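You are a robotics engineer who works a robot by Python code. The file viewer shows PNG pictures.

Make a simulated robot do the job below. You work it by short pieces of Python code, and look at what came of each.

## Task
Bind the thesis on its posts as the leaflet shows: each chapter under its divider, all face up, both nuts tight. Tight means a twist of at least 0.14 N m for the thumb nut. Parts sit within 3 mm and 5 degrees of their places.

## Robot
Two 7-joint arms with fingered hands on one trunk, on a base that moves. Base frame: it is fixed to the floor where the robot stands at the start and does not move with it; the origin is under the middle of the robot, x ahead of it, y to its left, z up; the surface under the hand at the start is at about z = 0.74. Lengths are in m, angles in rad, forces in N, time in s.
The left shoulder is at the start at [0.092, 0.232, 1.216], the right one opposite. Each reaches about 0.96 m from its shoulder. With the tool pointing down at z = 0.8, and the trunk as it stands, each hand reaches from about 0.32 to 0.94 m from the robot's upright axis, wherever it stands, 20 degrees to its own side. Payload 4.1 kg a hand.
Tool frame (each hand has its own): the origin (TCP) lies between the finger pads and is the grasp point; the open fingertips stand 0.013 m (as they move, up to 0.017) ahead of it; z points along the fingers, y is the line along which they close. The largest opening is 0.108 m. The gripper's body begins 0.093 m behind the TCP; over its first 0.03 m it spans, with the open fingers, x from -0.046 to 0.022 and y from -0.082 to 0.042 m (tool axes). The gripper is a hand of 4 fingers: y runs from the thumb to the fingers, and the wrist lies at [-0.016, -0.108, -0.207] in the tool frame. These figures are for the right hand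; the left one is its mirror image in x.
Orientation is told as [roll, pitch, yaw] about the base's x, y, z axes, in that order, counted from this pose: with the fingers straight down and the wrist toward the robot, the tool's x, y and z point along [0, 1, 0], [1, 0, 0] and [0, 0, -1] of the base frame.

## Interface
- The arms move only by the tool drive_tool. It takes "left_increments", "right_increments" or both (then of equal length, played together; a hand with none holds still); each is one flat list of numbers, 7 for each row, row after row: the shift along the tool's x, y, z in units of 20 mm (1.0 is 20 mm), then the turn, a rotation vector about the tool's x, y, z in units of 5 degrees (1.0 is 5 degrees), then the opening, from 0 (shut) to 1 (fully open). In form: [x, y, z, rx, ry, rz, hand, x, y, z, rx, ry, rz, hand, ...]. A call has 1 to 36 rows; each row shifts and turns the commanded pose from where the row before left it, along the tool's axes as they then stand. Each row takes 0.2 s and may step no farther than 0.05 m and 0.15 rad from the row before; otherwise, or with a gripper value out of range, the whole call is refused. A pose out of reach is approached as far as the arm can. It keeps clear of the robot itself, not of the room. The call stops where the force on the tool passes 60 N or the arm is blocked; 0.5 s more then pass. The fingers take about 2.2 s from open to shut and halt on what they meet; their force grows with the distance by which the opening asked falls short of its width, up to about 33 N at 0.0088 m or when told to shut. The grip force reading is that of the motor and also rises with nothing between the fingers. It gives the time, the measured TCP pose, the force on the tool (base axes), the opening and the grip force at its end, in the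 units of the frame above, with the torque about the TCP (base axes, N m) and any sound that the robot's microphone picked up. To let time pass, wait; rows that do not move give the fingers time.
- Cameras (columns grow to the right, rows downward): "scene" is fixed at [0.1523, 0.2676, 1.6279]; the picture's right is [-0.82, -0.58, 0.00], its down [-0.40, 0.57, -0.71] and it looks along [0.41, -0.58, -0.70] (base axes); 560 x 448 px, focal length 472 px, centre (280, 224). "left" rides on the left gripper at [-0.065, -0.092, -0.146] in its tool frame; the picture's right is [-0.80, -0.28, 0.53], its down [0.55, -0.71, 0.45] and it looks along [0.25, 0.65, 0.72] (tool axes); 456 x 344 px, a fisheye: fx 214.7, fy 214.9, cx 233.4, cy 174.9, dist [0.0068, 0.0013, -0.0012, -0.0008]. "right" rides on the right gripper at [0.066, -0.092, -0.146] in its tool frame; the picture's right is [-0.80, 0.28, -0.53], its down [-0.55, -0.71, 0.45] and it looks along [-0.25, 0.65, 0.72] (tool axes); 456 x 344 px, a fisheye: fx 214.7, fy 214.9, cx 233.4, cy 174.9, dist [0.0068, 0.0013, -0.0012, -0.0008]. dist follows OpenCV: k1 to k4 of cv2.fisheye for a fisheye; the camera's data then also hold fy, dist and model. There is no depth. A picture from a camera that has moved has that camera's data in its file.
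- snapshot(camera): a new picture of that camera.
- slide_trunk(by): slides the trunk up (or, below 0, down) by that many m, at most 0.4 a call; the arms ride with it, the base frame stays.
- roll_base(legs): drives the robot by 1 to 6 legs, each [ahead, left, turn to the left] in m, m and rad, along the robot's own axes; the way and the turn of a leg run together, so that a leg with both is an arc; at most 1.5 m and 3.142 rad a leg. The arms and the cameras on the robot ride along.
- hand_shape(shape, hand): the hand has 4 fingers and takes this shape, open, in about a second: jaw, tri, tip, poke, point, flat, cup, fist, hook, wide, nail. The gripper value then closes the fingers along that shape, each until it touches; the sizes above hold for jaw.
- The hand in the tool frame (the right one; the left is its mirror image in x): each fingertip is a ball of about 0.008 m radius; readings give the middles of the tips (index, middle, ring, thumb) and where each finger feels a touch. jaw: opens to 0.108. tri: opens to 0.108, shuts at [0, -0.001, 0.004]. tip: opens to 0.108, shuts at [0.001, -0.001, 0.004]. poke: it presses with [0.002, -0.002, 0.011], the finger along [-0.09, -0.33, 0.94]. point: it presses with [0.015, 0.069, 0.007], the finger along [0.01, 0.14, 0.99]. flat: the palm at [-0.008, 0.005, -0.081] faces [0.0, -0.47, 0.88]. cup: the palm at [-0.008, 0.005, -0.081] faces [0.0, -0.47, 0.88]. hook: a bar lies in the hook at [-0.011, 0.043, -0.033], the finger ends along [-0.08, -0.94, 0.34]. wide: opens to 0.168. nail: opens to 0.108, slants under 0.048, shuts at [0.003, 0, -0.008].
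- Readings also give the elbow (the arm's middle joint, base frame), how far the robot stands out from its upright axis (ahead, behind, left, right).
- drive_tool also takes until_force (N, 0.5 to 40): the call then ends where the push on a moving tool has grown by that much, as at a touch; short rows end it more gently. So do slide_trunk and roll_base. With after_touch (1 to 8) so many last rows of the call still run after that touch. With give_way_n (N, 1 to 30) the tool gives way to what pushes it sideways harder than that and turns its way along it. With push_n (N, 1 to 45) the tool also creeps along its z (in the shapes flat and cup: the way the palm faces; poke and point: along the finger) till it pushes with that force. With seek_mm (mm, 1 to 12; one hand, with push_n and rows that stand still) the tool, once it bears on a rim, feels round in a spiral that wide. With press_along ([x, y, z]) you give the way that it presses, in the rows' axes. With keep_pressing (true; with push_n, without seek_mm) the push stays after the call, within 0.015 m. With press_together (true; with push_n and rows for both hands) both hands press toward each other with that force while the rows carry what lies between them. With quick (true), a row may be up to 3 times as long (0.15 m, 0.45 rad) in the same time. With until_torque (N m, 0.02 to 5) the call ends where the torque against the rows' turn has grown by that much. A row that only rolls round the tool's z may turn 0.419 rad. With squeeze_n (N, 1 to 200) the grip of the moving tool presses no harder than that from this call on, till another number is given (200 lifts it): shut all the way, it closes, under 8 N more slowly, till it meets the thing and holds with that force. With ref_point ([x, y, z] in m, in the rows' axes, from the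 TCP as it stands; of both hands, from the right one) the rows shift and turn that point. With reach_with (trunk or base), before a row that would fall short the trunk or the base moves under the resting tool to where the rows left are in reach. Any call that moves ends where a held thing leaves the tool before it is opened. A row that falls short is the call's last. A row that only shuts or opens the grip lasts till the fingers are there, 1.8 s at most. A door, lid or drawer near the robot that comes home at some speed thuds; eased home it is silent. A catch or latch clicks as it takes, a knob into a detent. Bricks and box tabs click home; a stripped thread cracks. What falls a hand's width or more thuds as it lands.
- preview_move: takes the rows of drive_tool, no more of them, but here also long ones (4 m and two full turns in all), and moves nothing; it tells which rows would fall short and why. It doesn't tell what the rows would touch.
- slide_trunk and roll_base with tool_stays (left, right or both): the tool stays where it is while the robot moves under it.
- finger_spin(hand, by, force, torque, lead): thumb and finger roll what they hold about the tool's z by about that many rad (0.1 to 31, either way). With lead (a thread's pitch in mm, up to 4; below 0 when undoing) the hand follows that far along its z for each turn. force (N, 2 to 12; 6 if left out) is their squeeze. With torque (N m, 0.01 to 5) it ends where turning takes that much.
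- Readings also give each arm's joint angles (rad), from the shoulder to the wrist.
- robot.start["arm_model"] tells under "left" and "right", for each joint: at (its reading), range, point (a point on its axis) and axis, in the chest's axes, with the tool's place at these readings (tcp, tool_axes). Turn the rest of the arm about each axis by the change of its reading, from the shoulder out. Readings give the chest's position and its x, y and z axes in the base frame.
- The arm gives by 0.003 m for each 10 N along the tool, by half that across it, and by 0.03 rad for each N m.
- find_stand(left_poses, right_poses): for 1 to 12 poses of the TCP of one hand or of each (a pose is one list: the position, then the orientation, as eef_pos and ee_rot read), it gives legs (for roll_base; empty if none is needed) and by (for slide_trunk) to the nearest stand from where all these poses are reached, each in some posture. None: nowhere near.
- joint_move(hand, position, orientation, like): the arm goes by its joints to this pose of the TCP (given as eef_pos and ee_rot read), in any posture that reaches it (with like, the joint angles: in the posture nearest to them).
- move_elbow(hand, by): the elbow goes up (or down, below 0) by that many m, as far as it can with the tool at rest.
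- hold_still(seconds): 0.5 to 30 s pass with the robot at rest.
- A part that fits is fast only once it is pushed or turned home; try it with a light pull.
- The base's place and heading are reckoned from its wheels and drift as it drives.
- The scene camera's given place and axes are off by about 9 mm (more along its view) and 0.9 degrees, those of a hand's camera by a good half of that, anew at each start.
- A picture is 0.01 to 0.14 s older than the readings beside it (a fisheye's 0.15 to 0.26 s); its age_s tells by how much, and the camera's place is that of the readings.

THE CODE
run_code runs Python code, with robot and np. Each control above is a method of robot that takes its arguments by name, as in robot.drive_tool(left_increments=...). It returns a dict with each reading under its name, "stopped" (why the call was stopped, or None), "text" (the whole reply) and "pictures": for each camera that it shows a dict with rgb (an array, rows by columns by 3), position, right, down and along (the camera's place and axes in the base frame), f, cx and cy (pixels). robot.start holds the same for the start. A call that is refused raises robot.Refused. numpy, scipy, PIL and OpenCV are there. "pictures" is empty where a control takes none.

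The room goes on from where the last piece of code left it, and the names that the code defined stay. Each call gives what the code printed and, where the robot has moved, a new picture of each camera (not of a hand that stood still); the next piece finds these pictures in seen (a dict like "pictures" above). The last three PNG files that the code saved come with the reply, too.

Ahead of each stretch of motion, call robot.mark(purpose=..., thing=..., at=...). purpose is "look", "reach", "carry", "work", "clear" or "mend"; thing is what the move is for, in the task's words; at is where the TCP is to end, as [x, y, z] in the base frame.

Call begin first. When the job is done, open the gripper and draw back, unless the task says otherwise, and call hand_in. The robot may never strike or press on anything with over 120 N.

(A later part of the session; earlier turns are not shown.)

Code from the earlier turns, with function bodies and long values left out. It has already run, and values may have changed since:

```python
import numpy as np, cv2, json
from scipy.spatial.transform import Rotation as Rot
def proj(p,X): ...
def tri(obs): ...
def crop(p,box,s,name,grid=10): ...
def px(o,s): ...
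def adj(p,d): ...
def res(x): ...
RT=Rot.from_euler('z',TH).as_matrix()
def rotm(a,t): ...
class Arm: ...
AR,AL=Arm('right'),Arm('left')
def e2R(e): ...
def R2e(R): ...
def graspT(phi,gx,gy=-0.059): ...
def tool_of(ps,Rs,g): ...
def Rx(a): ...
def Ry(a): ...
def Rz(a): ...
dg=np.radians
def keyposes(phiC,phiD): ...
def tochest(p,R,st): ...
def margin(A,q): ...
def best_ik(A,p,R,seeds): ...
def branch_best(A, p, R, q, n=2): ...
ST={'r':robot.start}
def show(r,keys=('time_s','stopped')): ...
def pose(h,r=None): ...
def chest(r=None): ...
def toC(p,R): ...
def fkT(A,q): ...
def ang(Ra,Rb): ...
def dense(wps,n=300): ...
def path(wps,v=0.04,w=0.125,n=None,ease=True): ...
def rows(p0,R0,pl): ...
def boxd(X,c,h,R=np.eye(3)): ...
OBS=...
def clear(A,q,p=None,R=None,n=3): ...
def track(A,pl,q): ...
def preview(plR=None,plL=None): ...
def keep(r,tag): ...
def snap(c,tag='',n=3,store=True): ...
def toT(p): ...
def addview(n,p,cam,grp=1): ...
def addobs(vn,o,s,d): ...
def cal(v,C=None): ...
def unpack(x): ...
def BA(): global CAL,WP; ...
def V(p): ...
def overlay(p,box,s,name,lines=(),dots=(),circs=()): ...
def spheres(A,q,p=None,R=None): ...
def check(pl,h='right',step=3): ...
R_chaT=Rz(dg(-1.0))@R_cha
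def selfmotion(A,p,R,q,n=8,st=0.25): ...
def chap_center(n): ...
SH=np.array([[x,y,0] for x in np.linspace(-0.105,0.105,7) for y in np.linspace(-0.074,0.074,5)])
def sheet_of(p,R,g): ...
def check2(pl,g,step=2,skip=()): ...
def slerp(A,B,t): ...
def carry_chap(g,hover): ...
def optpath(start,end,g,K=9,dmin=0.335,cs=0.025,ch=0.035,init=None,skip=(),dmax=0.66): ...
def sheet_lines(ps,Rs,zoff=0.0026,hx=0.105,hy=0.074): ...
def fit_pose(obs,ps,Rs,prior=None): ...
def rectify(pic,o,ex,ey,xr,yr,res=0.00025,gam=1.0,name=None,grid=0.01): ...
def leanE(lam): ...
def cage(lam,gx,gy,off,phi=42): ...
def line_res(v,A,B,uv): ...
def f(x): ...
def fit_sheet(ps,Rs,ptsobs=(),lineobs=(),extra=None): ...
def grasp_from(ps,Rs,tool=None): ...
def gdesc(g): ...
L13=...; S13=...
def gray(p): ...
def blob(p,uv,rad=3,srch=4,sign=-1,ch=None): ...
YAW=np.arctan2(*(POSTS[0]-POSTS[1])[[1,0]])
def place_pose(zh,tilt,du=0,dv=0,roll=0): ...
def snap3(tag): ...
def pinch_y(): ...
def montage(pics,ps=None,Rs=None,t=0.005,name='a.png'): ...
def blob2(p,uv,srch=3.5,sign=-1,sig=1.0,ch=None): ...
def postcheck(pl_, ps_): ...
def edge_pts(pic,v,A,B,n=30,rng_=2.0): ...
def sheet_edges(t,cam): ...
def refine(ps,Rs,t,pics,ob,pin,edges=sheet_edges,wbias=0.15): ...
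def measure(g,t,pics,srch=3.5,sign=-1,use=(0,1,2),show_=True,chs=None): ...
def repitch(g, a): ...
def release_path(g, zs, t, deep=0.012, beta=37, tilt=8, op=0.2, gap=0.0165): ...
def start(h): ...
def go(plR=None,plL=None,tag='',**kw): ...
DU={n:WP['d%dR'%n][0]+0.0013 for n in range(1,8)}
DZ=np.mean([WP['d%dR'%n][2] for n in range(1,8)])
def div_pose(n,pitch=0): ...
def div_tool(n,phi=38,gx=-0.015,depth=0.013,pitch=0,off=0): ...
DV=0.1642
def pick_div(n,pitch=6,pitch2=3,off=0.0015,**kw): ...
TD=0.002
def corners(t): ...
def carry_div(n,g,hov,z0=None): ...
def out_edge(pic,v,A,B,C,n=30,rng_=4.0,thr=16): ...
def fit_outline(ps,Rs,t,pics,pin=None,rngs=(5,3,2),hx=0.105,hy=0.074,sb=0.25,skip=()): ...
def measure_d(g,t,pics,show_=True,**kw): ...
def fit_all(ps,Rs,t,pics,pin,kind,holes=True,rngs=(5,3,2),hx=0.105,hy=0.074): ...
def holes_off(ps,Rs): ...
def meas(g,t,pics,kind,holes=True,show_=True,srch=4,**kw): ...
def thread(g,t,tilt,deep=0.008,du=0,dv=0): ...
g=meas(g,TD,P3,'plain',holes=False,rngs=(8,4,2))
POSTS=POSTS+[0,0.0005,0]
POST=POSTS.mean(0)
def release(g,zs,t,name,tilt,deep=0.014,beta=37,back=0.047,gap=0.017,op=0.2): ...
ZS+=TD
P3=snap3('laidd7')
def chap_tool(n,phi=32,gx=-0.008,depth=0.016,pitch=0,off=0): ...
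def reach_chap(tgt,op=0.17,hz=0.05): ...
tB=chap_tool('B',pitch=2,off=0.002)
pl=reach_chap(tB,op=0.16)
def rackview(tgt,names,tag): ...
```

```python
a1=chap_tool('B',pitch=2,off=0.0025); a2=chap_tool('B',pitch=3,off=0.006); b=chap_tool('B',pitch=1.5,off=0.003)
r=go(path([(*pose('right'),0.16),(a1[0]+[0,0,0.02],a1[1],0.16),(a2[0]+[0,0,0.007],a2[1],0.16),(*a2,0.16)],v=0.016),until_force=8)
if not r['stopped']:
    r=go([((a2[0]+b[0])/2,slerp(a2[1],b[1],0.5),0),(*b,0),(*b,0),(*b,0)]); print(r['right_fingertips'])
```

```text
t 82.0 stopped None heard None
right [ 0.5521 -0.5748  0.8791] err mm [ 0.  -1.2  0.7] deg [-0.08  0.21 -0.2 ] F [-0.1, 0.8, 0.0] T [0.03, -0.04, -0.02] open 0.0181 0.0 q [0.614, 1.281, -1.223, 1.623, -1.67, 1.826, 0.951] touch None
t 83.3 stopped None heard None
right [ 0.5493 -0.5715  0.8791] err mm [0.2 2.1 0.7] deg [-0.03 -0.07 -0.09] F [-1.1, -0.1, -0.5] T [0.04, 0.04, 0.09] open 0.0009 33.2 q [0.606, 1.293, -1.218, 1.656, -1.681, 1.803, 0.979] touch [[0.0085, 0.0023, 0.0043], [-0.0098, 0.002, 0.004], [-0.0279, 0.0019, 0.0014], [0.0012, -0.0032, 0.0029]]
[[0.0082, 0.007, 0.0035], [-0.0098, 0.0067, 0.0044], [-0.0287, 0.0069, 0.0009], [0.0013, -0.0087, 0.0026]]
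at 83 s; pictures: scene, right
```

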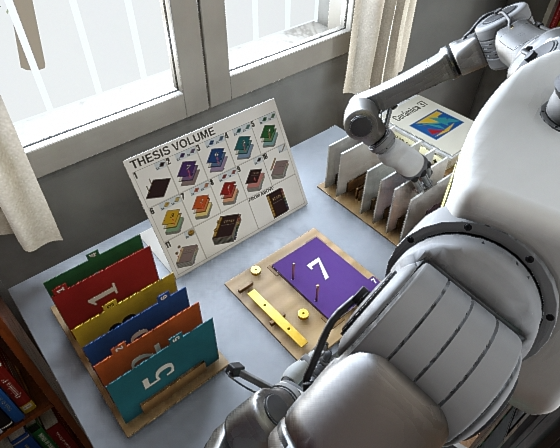

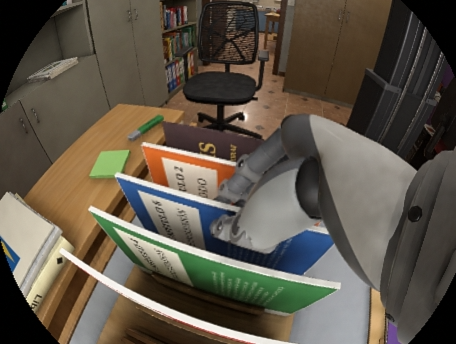

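```python
def gexp(phi,gx,gy,rot): 
    g=graspT(dg(phi),gx,gy); return g[0],g[1]@Rot.from_rotvec(dg(np.array(rot,float))).as_matrix()
def carry_ch(c,gv,gh,tilt=9,hz=0.017,via=None):
    p,R=pose('right'); a0=tool_of(c+[0,0,0.03],R_chaT,gv); a=tool_of(c+[0,0.002,0.075],R_chaT,gv); top=tool_of(c+[0.004,0.025,0.175],R_chaT,gv)
    hov=tool_of(*place_pose(POST[2]+0.045,dg(tilt+9),du=0.012,dv=-0.012),gh); hov2=tool_of(*place_pose(POST[2]+hz,dg(tilt)),gh)
    mid=optpath(top,hov,gh,K=8,dmin=0.285,cs=0.035,init=lambda ts:np.array([top[0]*(1-t)+hov[0]*t+np.sin(np.pi*t)*np.array([0.03,0.05,0.04]) for t in ts]))
    return path([(p,R,0),(*a0,0)],v=0.016)[:-1]+path([(*a0,0),(*a,0),(*top,0)]+[(*m,0) for m in mid]+[(*hov,0),(*hov2,0)],v=0.034,w=0.105)
gv=gexp(32,-0.009,-0.0587,[-0.8,0,-5]); gh=gexp(32,-0.008,-0.060,[2.5,0,-4.5])
pl=carry_ch(chap_center('B'),gv,gh); print(len(pl)); check2(pl,gh); rr=preview(pl)
Q=track(AR,pl,ST['r']['right_joint angles'])
p_,R_=tool_of(*place_pose(POST[2]-0.012,dg(9)),gh); q_,e=AR.ik(*toC(p_,R_),Q[-1][0]); print(q_,clear(AR,q_,p_,R_,4))
```

```text
30
0 [ 0.549 -0.572  0.884] [ 0.63  1.29 -1.24  1.65 -1.67  1.8   0.96] 0.0 [(-0.009, 'pipR', 'crack')] sheet [(-0.073, 'crack'), (0.007, 'table')]
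2 [ 0.547 -0.572  0.904] [ 0.67  1.32 -1.28  1.7  -1.66  1.83  0.95] 0.0 [(0.012, 'pipR', 'crack')] sheet [(-0.058, 'crack'), (0.027, 'table')]
4 [ 0.546 -0.571  0.949] [ 0.74  1.4  -1.29  1.79 -1.6   1.87  0.96] 0.0 [(0.057, 'pipR', 'crack')] sheet [(-0.067, 'crack'), (0.072, 'table')]
6 [ 0.547 -0.561  1.016] [ 0.84  1.47 -1.28  1.89 -1.5   1.95  1.  ] 0.0 [(0.124, 'pipR', 'crack')] sheet [(-0.015, 'crack'), (0.138, 'table')]
8 [ 0.556 -0.536  1.066] [ 0.95  1.51 -1.26  1.97 -1.42  2.    1.03] 0.0 [(0.174, 'pipR', 'crack')] sheet [(0.032, 'crack'), (0.186, 'table')]
10 [ 0.568 -0.514  1.078] [ 1.01  1.54 -1.24  2.08 -1.47  1.92  0.97] 0.0 [(0.185, 'pipR', 'crack')] sheet [(0.035, 'crack'), (0.189, 'table')]
12 [ 0.581 -0.49   1.086] [ 1.05  1.58 -1.21  2.17 -1.51  1.82  0.89] 0.0 [(0.19, 'pipR', 'crack')] sheet [(0.038, 'crack'), (0.192, 'table')]
14 [ 0.593 -0.466  1.083] [ 1.06  1.61 -1.19  2.24 -1.57  1.69  0.79] 0.0 [(0.185, 'pipR', 'crack')] sheet [(0.034, 'crack'), (0.188, 'table')]
16 [ 0.603 -0.443  1.066] [ 1.01  1.65 -1.18  2.29 -1.65  1.5   0.69] 0.0 [(0.166, 'pipM', 'crack')] sheet [(0.028, 'crack'), (0.149, 'leaf')]
18 [ 0.61  -0.421  1.037] [ 0.93  1.67 -1.19  2.32 -1.76  1.28  0.58] 0.0 [(0.134, 'pipI', 'crack')] sheet [(0.056, 'crack'), (0.113, 'leaf')]
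20 [ 0.61  -0.399  1.003] [ 0.82  1.67 -1.21  2.34 -1.92  1.05  0.52] 0.0 [(0.097, 'pipI', 'crack')] sheet [(0.065, 'crack'), (0.097, 'leaf')]
22 [ 0.602 -0.375  0.968] [ 0.69  1.63 -1.22  2.36 -2.18  0.85  0.54] 0.0 [(0.072, 'pipI', 'crack')] sheet [(0.069, 'crack'), (0.094, 'leaf')]
24 [ 0.581 -0.349  0.935] [ 0.51  1.55 -1.19  2.41 -2.57  0.75  0.67] 0.0 [(0.059, 'knI', 'crack')] sheet [(0.076, 'posts'), (0.096, 'crack')]
26 [ 0.556 -0.322  0.909] [ 0.08  1.41 -0.86  2.41 -2.86  0.71  0.55] 0.0 [(0.063, 'palm', 'crack')] sheet [(0.049, 'posts'), (0.076, 'lhand')]
28 [ 0.537 -0.307  0.862] [-0.26  1.18 -0.62  2.21 -2.84  0.41  0.25] 0.0 [(0.038, 'ring', 'crack')] sheet [(0.022, 'posts'), (0.05, 'lhand')]
29 [ 0.535 -0.306  0.85 ] [-0.28  1.15 -0.62  2.15 -2.81  0.34  0.2 ] 0.0 [(0.03, 'ring', 'crack')] sheet [(0.017, 'posts'), (0.047, 'lhand')]
every row is in reach
right fingertips at the last pose, as now bent (base frame): [[0.447, -0.436, 0.843], [0.435, -0.424, 0.84], [0.42, -0.413, 0.837], [0.441, -0.429, 0.858]]
[-0.2578  1.1057 -0.6625  2.0676 -2.8357  0.2929  0.1909] [(0.019, 'wrist', 'crack'), (0.021, 'pipM', 'board'), (0.022, 'pipR', 'board'), (0.025, 'ring', 'crack')]
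at 83 s; pictures: scene
```

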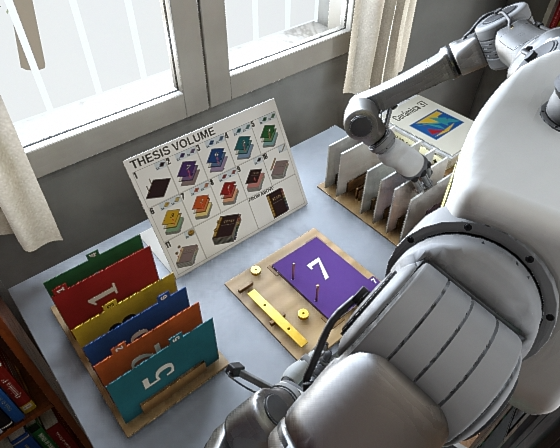

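```python
TC=0.0052
robot.mark(purpose='carry',thing='chapter 6',at=list(RT@tool_of(*place_pose(0.80,dg(9)),gh)[0]))
r=go(pl)
P3=snap3('hov6')
if not r['stopped']: g=meas(gh,TC,P3,'chap',srch=4)
```

```text
t 89.8 stopped None heard None
right [ 0.5324 -0.3069  0.8478] err mm [-2.2 -0.7 -2.1] deg [-0.3   0.07  0.25] F [0.1, 0.1, -1.2] T [-0.06, 0.03, 0.01] open 0.0 33.1 q [-0.274, 1.162, -0.63, 2.173, -2.854, 0.356, 0.248] touch [[0.008, 0.002, 0.004], [-0.0087, 0.0017, 0.0036], [-0.0283, 0.0008, 0.0005], [0.0009, -0.0032, 0.0022]]
holes only [[-1.3, -4.6, 13.9], [-1.4, -3.6, 13.1]] maxres 2.1
r0:30/0.1 r1:30/-0.7 r2:24/0.9 r3:14/-1.4 s0:30/-0.2 s1:30/-0.9 s2:29/1.4 l0:30/0.1 l1:29/0.5 | holes r[0.0, 0.1] r[-0.0, 0.0] s[0.0, -0.6] s[-0.2, -0.7] l[-0.2, -0.0] l[-0.1, 0.0] | dR [-0.2  0.8 -0.4  4.3  0.9 -0.3]
HOLES-POSTS mm [[-1.7, -1.4, 17.9], [-1.7, -2.2, 14.5]] tilt 9.0 tcp in sheet mm [ -8.8 -58.7  -0.8] phi 31.8 tool-vs-sheet rot(xyz tool) [ 0.9  0.  -2.5]
at 90 s; pictures: scene, right, a.png
```

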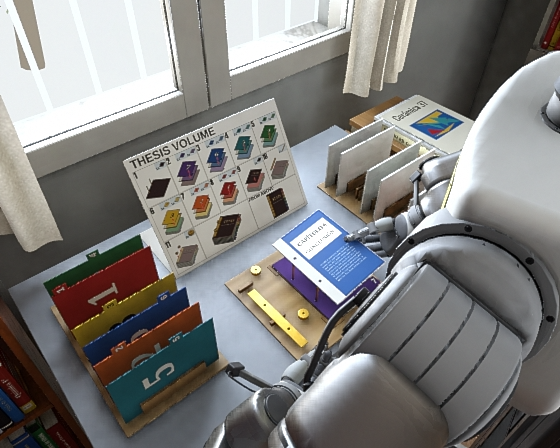

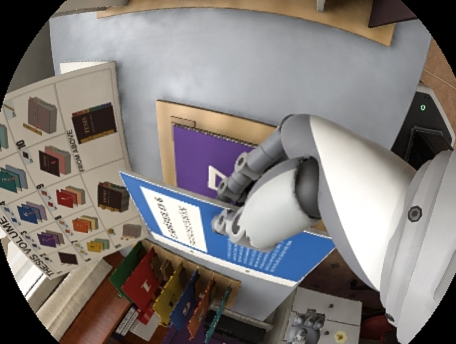

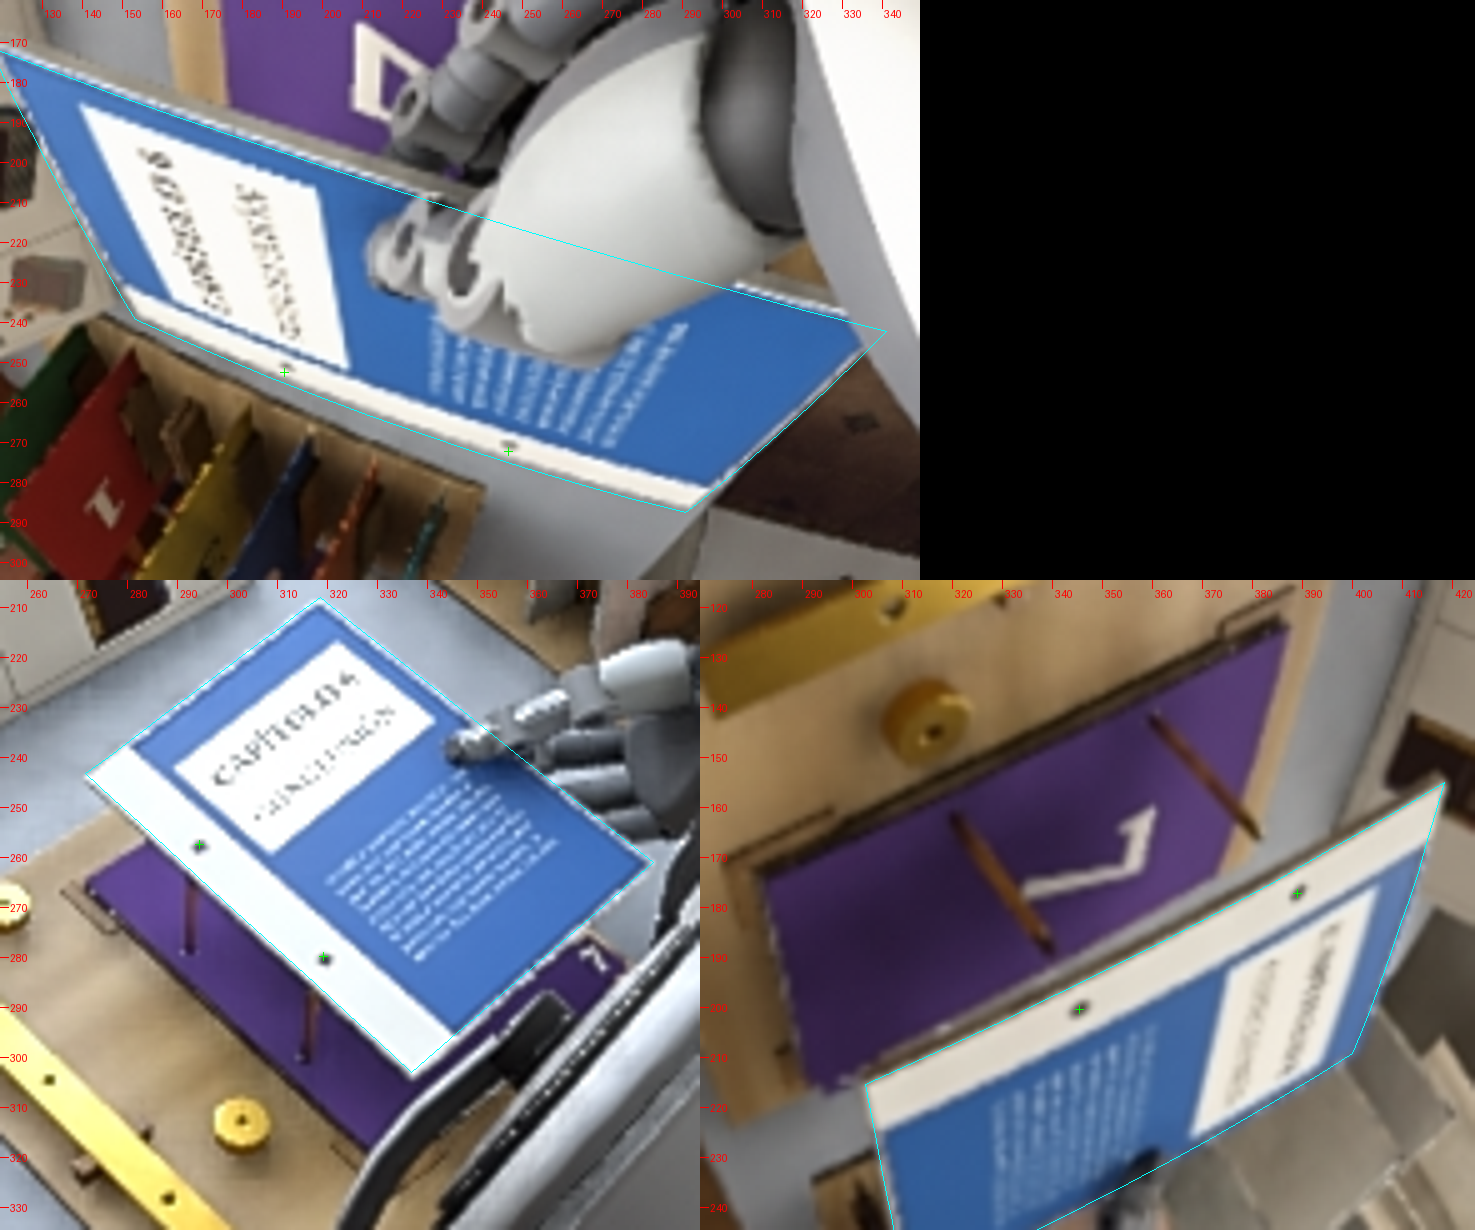

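```python
g=meas(g,TC,P3,'chap',srch=2.2,show_=False); postcheck(P3[2],P3[1])
for pic in P3:
    v=V(pic)
    for k in('n2','h1','h2','n1'):
        if pic['cam']!='right':
            uv0=proj(v,WP[k]); uv,pk=blob2(pic,uv0,srch=2); print(pic['cam'],k,np.round(uv-uv0,2),round(pk),end=' | ')
    print()
for pic in (S13,L13):
    v=V(pic)
    for k in('n2','h1','h2','n1'):
        uv0=proj(v,WP[k]); uv,pk=blob2(pic,uv0,srch=2); print(pic['cam'],k,np.round(uv-uv0,2),round(pk),end=' | ')
    print()
```

```text
holes only [[-1.3, -2.4, 16.6], [-1.3, -3.5, 13.1]] maxres 0.8
r0:30/0.1 r1:30/-0.7 r2:24/1.0 r3:15/-1.4 s0:30/-0.2 s1:30/-0.9 s2:29/1.3 l0:30/0.1 l1:29/0.5 | holes r[0.0, 0.1] r[-0.0, 0.0] s[0.0, -0.5] s[-0.3, -0.6] l[-0.2, -0.0] l[-0.1, 0.0] | dR [-0.2  0.7 -0.3  5.2  0.8 -0.2]
HOLES-POSTS mm [[-1.8, -1.3, 17.9], [-1.8, -2.0, 14.5]] tilt 9.0 tcp in sheet mm [ -8.8 -58.8  -0.8] phi 31.8 tool-vs-sheet rot(xyz tool) [ 0.9  0.  -2.5]
left post offset px [np.float64(-0.19), np.float64(-0.15)]
scene post offset px [np.float64(-0.22), np.float64(0.03)]

scene n2 [0.04 0.06] 33 | scene h1 [-0.17  0.13] 48 | scene h2 [-0.31  0.34] 50 | scene n1 [0.13 0.13] 28 | 
left n2 [-0.41  0.21] 13 | left h1 [-0.41 -0.21] 33 | left h2 [-0.02  0.42] 15 | left n1 [-0.53  0.22] 21 | 
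scene n2 [0.15 0.08] 28 | scene h1 [-0.16  0.13] 48 | scene h2 [-0.3   0.34] 50 | scene n1 [0.1  0.13] 28 | 
left n2 [-0.09  0.02] 10 | left h1 [-0.2  -0.26] 39 | left h2 [ 0.96 -0.79] 20 | left n1 [-0.5   0.18] 22 |
at 90 s; pictures: none, as the robot has not moved
```

```python
def inspect(g,t,kind,tag):
    global P3
    P3=snap3(tag)
    return meas(g,t,P3,kind,holes=False,rngs=(8,4,2)) if kind=='plain' else meas(g,t,P3,kind,holes=False,rngs=(2.5,2,1.6))
r=thread(g,TC,9,deep=0.011,dv=0.0004); print(clear(AR,r['right_joint angles'],*pose('right'),3))
g2=inspect(g,TC,'chap','in6')
```

```text
t 91.3 stopped None heard None
right [ 0.5345 -0.3049  0.8253] err mm [ 0.6 -0.   1.7] deg [-0.04 -0.25  0.  ] F [0.5, 0.0, -0.6] T [-0.05, 0.04, -0.01] open 0.0 33.6 q [-0.288, 1.098, -0.618, 2.079, -2.688, 0.326, 0.058] touch [[0.0089, 0.0036, 0.0042], [-0.0089, 0.0017, 0.0047], [-0.0282, 0.0014, 0.0005], [0.0015, -0.0026, 0.0019]]
[(0.025, 'wrist', 'crack'), (0.027, 'pipM', 'board'), (0.027, 'ring', 'crack')]
r0:30/0.1 r1:27/-1.1 r2:12/-0.1 r3:16/-0.1 s0:30/0.3 s1:30/-0.8 s2:29/0.5 l0:30/-0.3 l1:28/0.8 | holes  | dR [ 0.3  0.1 -0.2  0.8  0.3 -2.1]
HOLES-POSTS mm [[0.3, -2.1, -8.0], [0.2, -1.8, -8.5]] tilt 9.4 tcp in sheet mm [ -7.9 -56.8   0.3] phi 31.6 tool-vs-sheet rot(xyz tool) [ 1.2  0.  -2.3]
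at 91 s; pictures: scene, right, left, a.png
```

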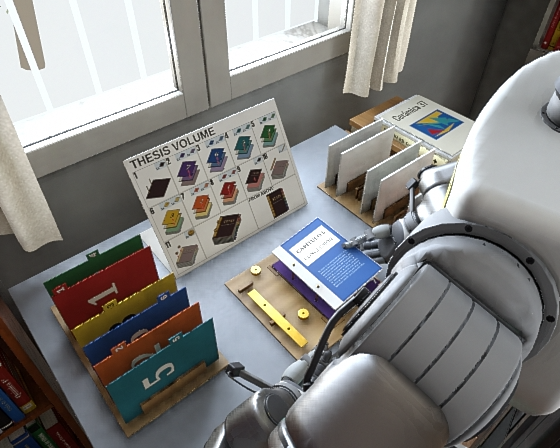

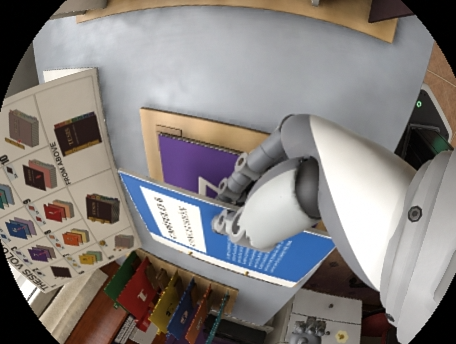

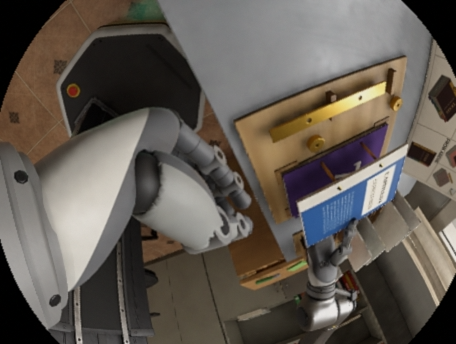

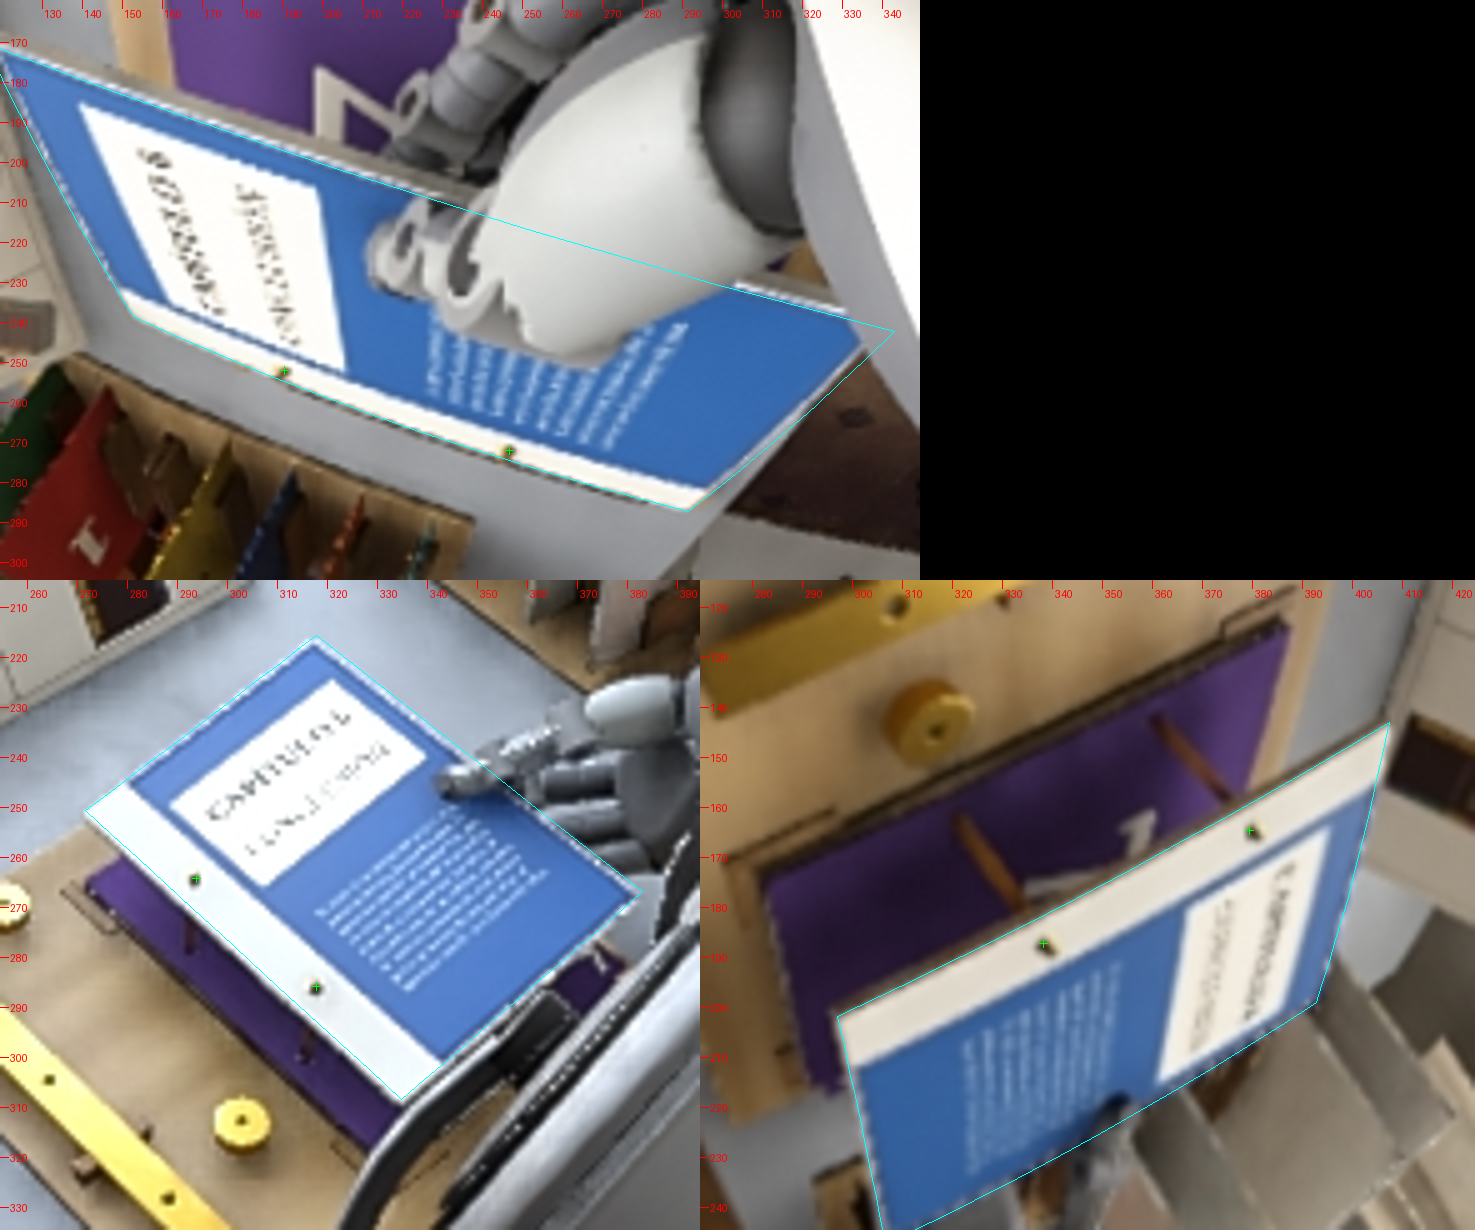

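```python
r=release(g,ZS,TC,'chapter 6',9.4,back=0.042); ZS+=TC
PL=snap3('laid6'); montage(PL,*place_pose(ZS-TC/2,0),TC)
def reach_div(n,tgt,op=0.16):
    p,R=pose('right'); pt,Rt=tgt; o0=ST['r']['right_opening']/0.108; um=max(0.63,pt[0]-0.035)
    w2=[(p,R,o0),(np.array([0.56,-0.32,max(0.86,p[2]+0.04)]),slerp(R,Rt,0.08),o0),(np.array([0.595,-0.2,0.935]),slerp(R,Rt,0.42),op),(np.array([0.5*(um+pt[0]) if pt[0]<0.63 else um,pt[1]-0.12,0.972]),slerp(R,Rt,0.88),op),(pt+[0,-0.012,0.068],Rt,op),(pt+[0,0,0.045],Rt,op)]
    return path(w2,v=0.042,w=0.125)
def divview(tgt,names,tag):
    Rd=snap('right',tag); overlay(Rd,(60,110,340,330),4.5,'b.png',lines=[(np.array([DU[n]-0.0013,DV-0.105,DZ]),np.array([DU[n]+0.0013,DV+0.105,DZ])) for n in names],circs=[(tgt[0]+tgt[1]@np.array(t),0.007) for t in ST['r']['right_fingertips']]); return Rd
kw6=dict(phi=30,gx=-0.03,depth=0.012); t6=div_tool(6,pitch=6,off=0.003,**kw6)
pl=reach_div(6,t6); check(pl,step=4); rr=preview(pl)
if 'every row' in rr['text']:
    robot.mark(purpose='reach',thing='divider 6',at=list(RT@t6[0])); r=go(pl); Rd=divview(t6,(5,2,6,3,1),'hovd6')
```

```text
t 93.8 stopped None heard None
right [ 0.5409 -0.2994  0.7919] err mm [0.4 0.  0.3] deg [ 0.39  0.08 -0.38] F [0.3, 0.2, -0.7] T [0.02, 0.0, 0.0] open 0.0219 0.1 q [-0.049, 0.99, -0.632, 2.105, -2.429, 1.108, 0.03] touch [None, None, [-0.0284, 0.0126, -0.0029], None]
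t 95.2 stopped None heard None
right [ 0.542  -0.3437  0.8104] err mm [ 1.5  0.7 -1.2] deg [-0.46  0.12  0.27] F [-0.5, -0.5, 0.5] T [0.01, 0.01, 0.0] open 0.0218 0.2 q [-0.103, 1.127, -0.585, 2.133, -2.337, 1.031, -0.012] touch None
0 [ 0.5471 -0.3379  0.8249] [-0.06  1.13 -0.59  2.16 -2.33  1.07 -0.02] 0.0 [(0.046, 'palm', 'crack'), (0.051, 'knI', 'crack')]
4 [ 0.5795 -0.267   0.9055] [ 0.25  1.08 -0.69  2.34 -2.46  1.38 -0.14] 0.0 [(0.101, 'wrist', 'torso'), (0.126, 'knI', 'crack')]
8 [ 0.6    -0.1767  0.9419] [ 0.57  0.91 -0.9   2.35 -2.62  1.59 -0.36] 0.0 [(0.095, 'wrist', 'torso'), (0.116, 'pipR', 'posts')]
12 [ 0.6195 -0.0781  0.9648] [ 0.87  0.73 -1.13  2.25 -2.74  1.62 -0.61] 0.0 [(0.121, 'wrist', 'torso'), (0.123, 'ring', 'lhand')]
16 [0.6251 0.0608 0.968 ] [ 1.15  0.45 -1.34  1.97 -2.81  1.51 -0.86] 0.0 [(0.075, 'pipR', 'drack'), (0.077, 'pipM', 'drack')]
19 [0.6228 0.1342 0.9272] [ 1.21  0.27 -1.45  1.72 -2.85  1.38 -0.88] 0.0 [(0.024, 'pipR', 'drack'), (0.035, 'pipM', 'drack')]
every row is in reach
right fingertips at the last pose, as now bent (base frame): [[0.656, -0.024, 0.934], [0.651, -0.039, 0.925], [0.648, -0.057, 0.919], [0.616, -0.022, 0.926]]
t 99.7 stopped None heard None
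right [0.6192 0.1348 0.9283] err mm [-3.6  0.6  1.1] deg [ 0.25 -0.13 -0.16] F [-0.2, 0.6, 0.9] T [-0.01, 0.04, -0.01] open 0.0184 0.0 q [1.203, 0.264, -1.443, 1.738, -2.869, 1.405, -0.873] touch None
at 100 s; pictures: scene, right, left, a.png, b.png
```

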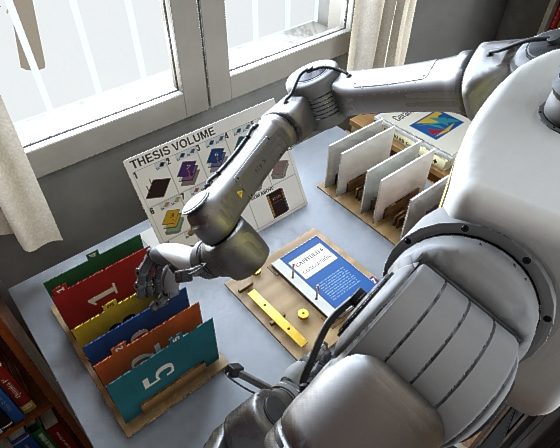

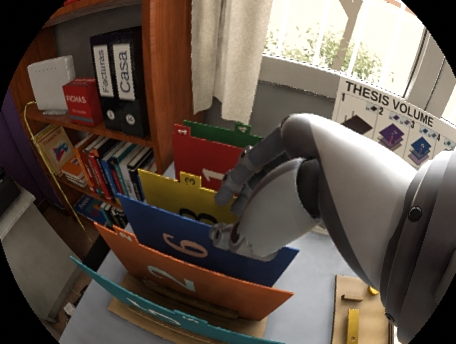

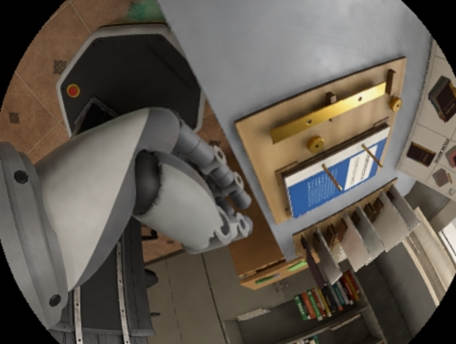

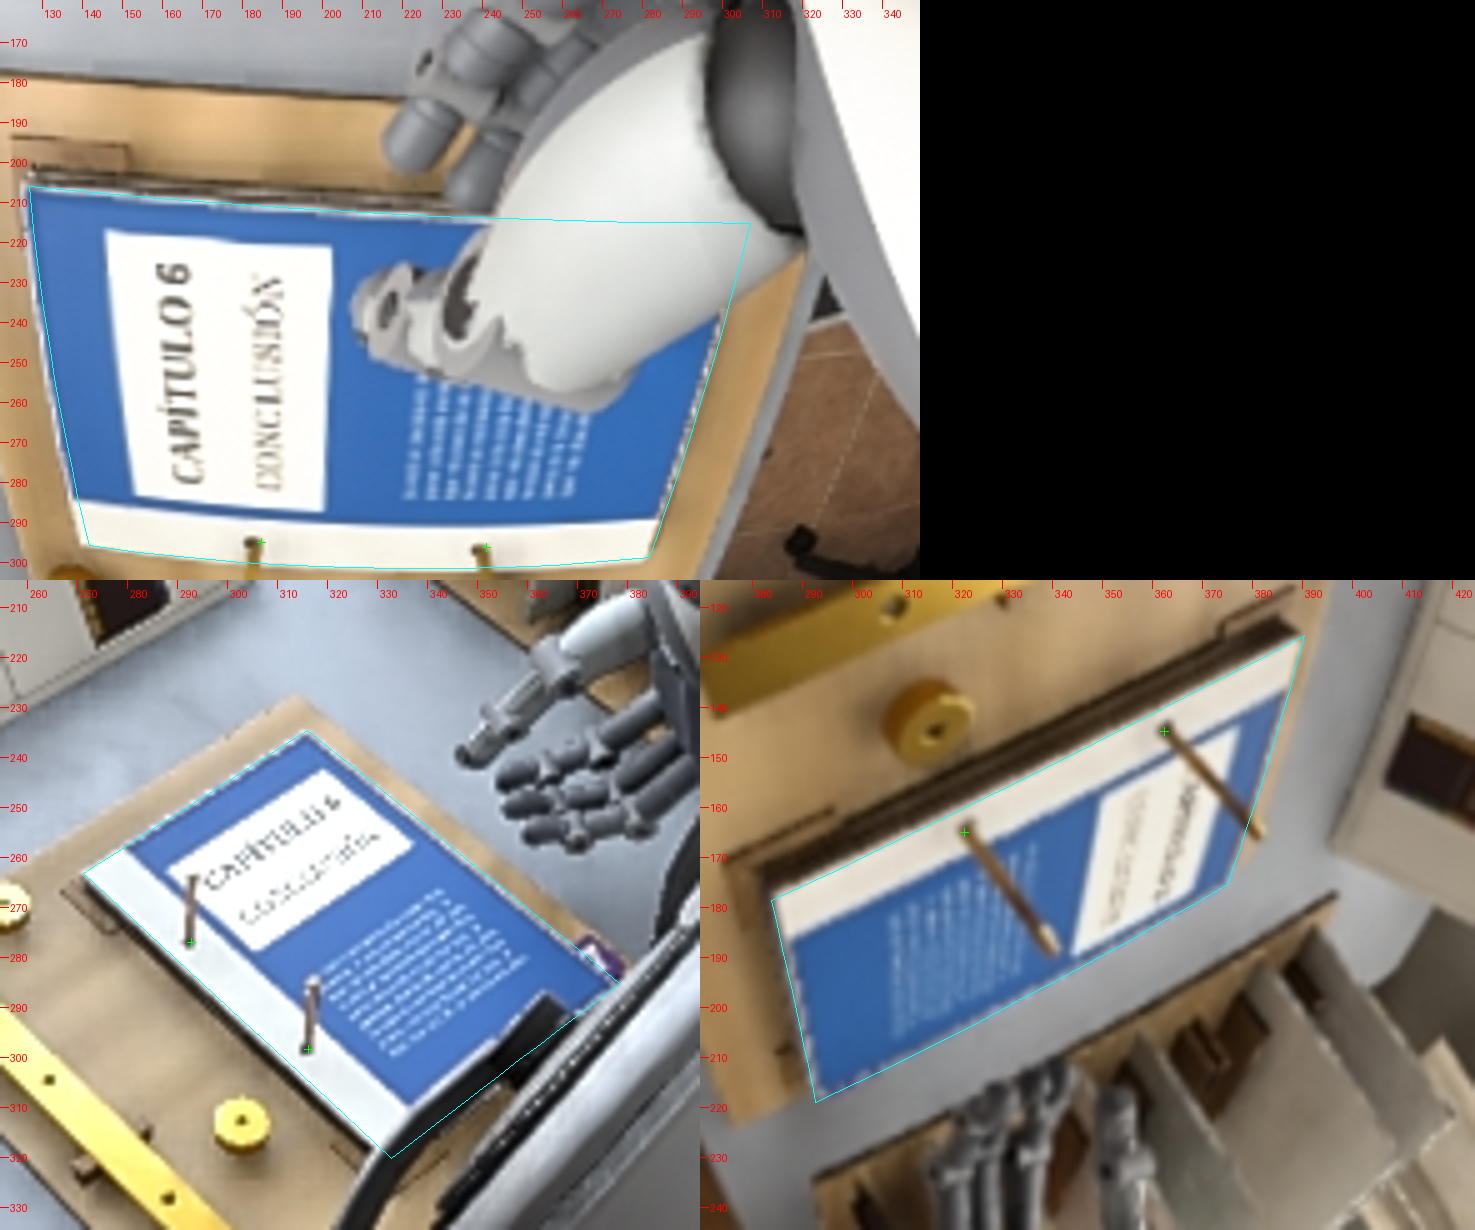

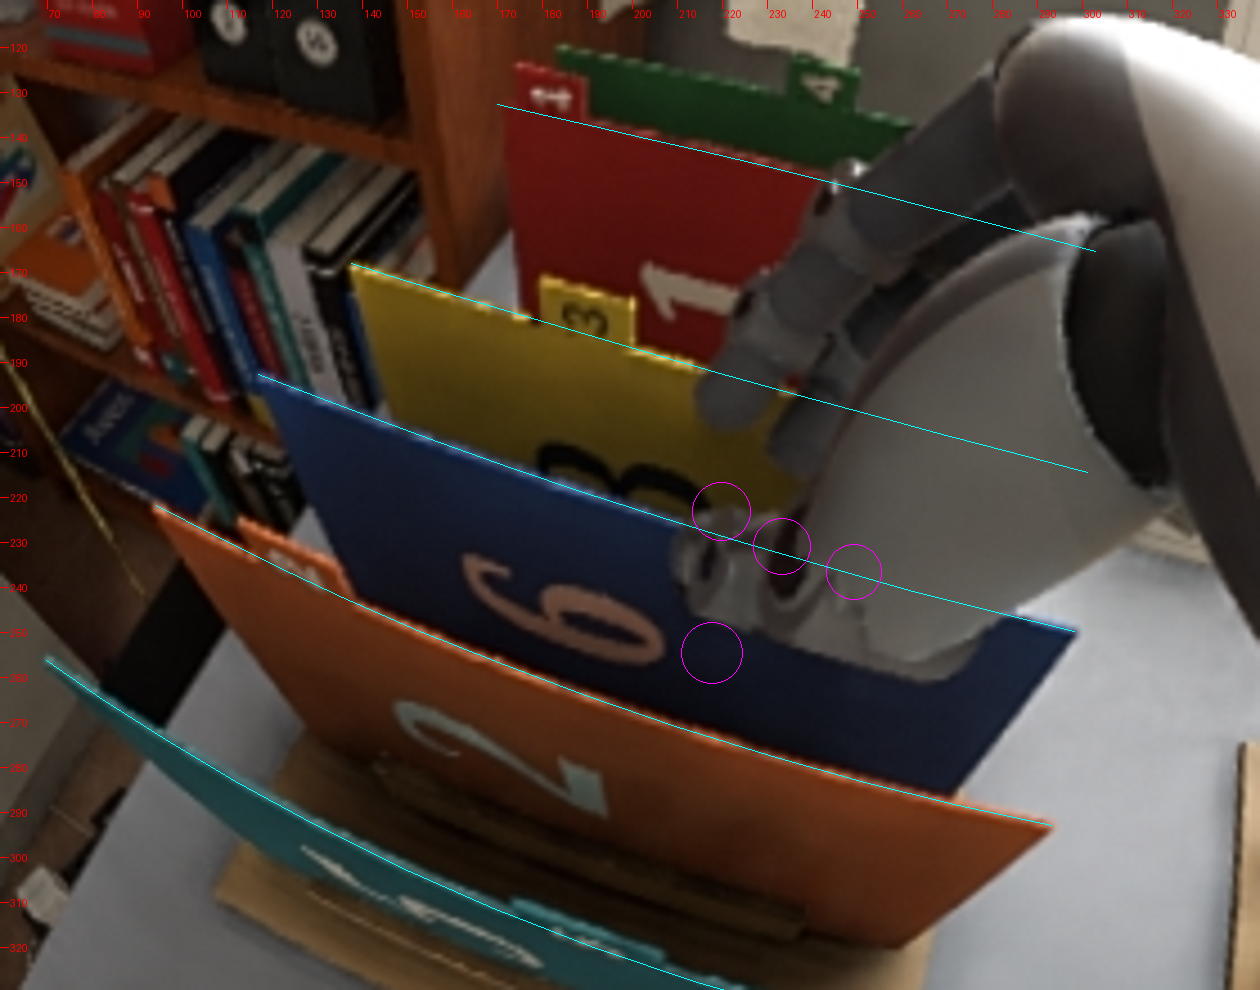

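```python
def pick_div(n,pitch=6,pitch2=2,off=0.003,off2=0.001,**kw):
    a=div_tool(n,pitch=pitch,off=off,**kw); b=div_tool(n,pitch=pitch2,off=off2,**kw); o=ST['r']['right_opening']/0.108
    r=go(path([(*pose('right'),0.16),(a[0]+[0,0,0.025],a[1],0.16),(*a,0.16)],v=0.018),until_force=8)
    if r['stopped']: return False
    r=go([((a[0]+b[0])/2,slerp(a[1],b[1],0.5),0),(*b,0),(*b,0),(*b,0)]); print(r['right_fingertips'])
    return not r['stopped'] and r['right_grasp_force']>15 and r.get('right_touch') is not None
def carry_dv(n,gv,gh,tilt=9,hz=0.018):
    p,R=pose('right'); c,Rs=div_pose(n)
    a0=tool_of(c+[0,0,0.035],Rs,gv); a=tool_of(c+[0,-0.003,0.09],Rs,gv); top=tool_of(c+[-0.004 if n!=5 else 0.01,-0.025,0.182],Rs,gv)
    hov=tool_of(*place_pose(POST[2]+0.04,dg(tilt+4),du=0.006,dv=0.004),gh); hov2=tool_of(*place_pose(POST[2]+hz,dg(tilt)),gh)
    mid=optpath(top,hov,gh,K=8,dmin=0.30,cs=0.035,init=lambda ts:np.array([top[0]*(1-t)+hov[0]*t+np.sin(np.pi*t)*np.array([0.02,-0.03,0.06]) for t in ts]))
    return path([(p,R,0),(*a0,0)],v=0.02,w=0.07)[:-1]+path([(*a0,0),(*a,0),(*top,0)]+[(*m,0) for m in mid]+[(*hov,0),(*hov2,0)],v=0.038,w=0.115)
def minclear(pl,g,frm=6):
    Q=track(AR,pl,ST['r']['right_joint angles']); A=[];B=[]
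    for (q,e),(p,R,o) in list(zip(Q,pl))[frm:]:
        A+=[c for c in clear(AR,q,p,R,5) if c[2]!='torso'][:1]
        if g is not None:
            ps,Rs=sheet_of(p,R,g); X=ps+SH@Rs.T; B+=[(round(float(boxd(X,*OBS[o]).min()),3),o) for o in OBS if o!='posts']
    print('rows',len(pl),'arm',min(A),'sheet',min(B) if B else None,'end q',Q[-1][0].round(2),'ikerr',round(max(e for q,e in Q),4)); return min(A)[0],(min(B)[0] if B else 1)
def fetch_div(n,kw,**pk):
    global g,P3
    if not pick_div(n,**pk,**kw): print('PICK PROBLEM'); return
    gv=gexp(kw['phi']+0.5,kw['gx'],-0.074+kw['depth']+0.001,[-2.3,0,-8]); gh=gexp(kw['phi']+0.8,kw['gx'],-0.074+kw['depth']+0.001,[-2,0,-9.3]); gh=(gh[0]+[0,0,0.001],gh[1])
    pl=carry_dv(n,gv,gh); a,b=minclear(pl,gh,7); rr=preview(pl)
    if 'every row' not in rr['text'] or a<0.01 or b<0.012: print('PATH PROBLEM'); globals().update(gv=gv,gh=gh,pl=pl); return
    robot.mark(purpose='carry',thing='divider %d'%n,at=list(RT@tool_of(*place_pose(0.80,dg(9)),gh)[0]))
    r=go(pl); P3=snap3('hovd%d'%n)
    if not r['stopped']:
        g=meas(gh,TD,P3,'plain',rngs=(9,5,3),holes=False,show_=False); g=meas(g,TD,P3,'plain',rngs=(3,2,2))
fetch_div(6,kw6)
```

```text
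t 102.7 stopped None heard None
right [0.6237 0.1333 0.8813] err mm [ 0.9 -0.9 -0.9] deg [ 0.25 -0.08 -0.22] F [-0.3, 0.1, -0.5] T [0.0, -0.01, 0.0] open 0.0184 0.1 q [1.26, 0.22, -1.614, 1.642, -2.868, 1.309, -0.707] touch None
t 104.0 stopped None heard None
right [0.6251 0.1338 0.8824] err mm [ 0.3 -0.4  0.2] deg [-0.15 -0.06  0.21] F [0.2, -0.2, 0.4] T [-0.01, -0.06, 0.0] open 0.0 33.4 q [1.264, 0.241, -1.592, 1.623, -2.796, 1.246, -0.738] touch [[0.0093, 0.0004, 0.0036], [-0.0099, 0.0001, 0.0041], [-0.0281, -0.0006, 0.001], [0.0012, -0.002, 0.0022]]
[[0.0092, 0.0043, 0.0037], [-0.0104, 0.0059, 0.0048], [-0.0277, 0.0061, 0.0006], [0.0007, -0.0085, 0.0026]]
rows 27 arm (0.046, 'ring', 'crack') sheet (0.02, 'drack') end q [-0.39  1.11 -0.53  2.23 -2.83  0.47  0.08] ikerr 0.0
every row is in reach
right fingertips at the last pose, as now bent (base frame): [[0.428, -0.431, 0.85], [0.415, -0.418, 0.844], [0.4, -0.408, 0.84], [0.421, -0.422, 0.86]]
t 110.6 stopped None heard None
right [ 0.5148 -0.3069  0.8535] err mm [2.2 0.2 1.5] deg [-0.46  0.08  0.25] F [-0.2, -0.4, -1.0] T [-0.02, 0.02, -0.02] open 0.0 33.7 q [-0.463, 1.028, -0.417, 2.211, -2.66, 0.49, -0.171] touch [[0.0091, 0.0021, 0.0045], [-0.01, 0.0001, 0.0026], [-0.0258, -0.0027, -0.0013], [0.0011, -0.0001, 0.0019]]
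rs:30/0.1 rb:30/0.1 rf:17/-0.1 rt:30/-0.2 ss:28/-0.4 sb:30/0.4 sf:28/-0.2 st:30/-0.3 ls:30/-1.1 lb:30/-0.5 lt:29/-0.0 | holes  | dR [-0.1 -0.1 -0.2 -0.7  1.  -1.1]
HOLES-POSTS mm [[-0.5, 0.9, 20.0], [-0.5, -1.3, 16.9]] tilt 9.9 tcp in sheet mm [-29.8 -60.2   1.2] phi 31.8 tool-vs-sheet rot(xyz tool) [-2.9 -0.2 -6.9]
rs:30/-0.2 rb:30/0.0 rf:17/0.0 rt:30/-0.4 ss:30/-0.3 sb:30/0.3 sf:27/-0.2 st:30/-0.2 ls:30/-1.1 lb:30/-0.6 lt:29/0.2 | holes r[0.1, -0.7] r[1.2, -0.3] s[-0.2, -0.1] s[-0.3, 0.2] l[0.0, 0.1] l[0.2, 0.2] | dR [ 0.1 -0.3  0.  -1.8  0.2 -0.6]
HOLES-POSTS mm [[-0.7, 0.6, 19.8], [-0.7, -1.7, 16.7]] tilt 9.9 tcp in sheet mm [-29.7 -59.9   1.6] phi 31.8 tool-vs-sheet rot(xyz tool) [-2.9 -0.2 -6.9]
at 111 s; pictures: scene, right, left, a.png
```

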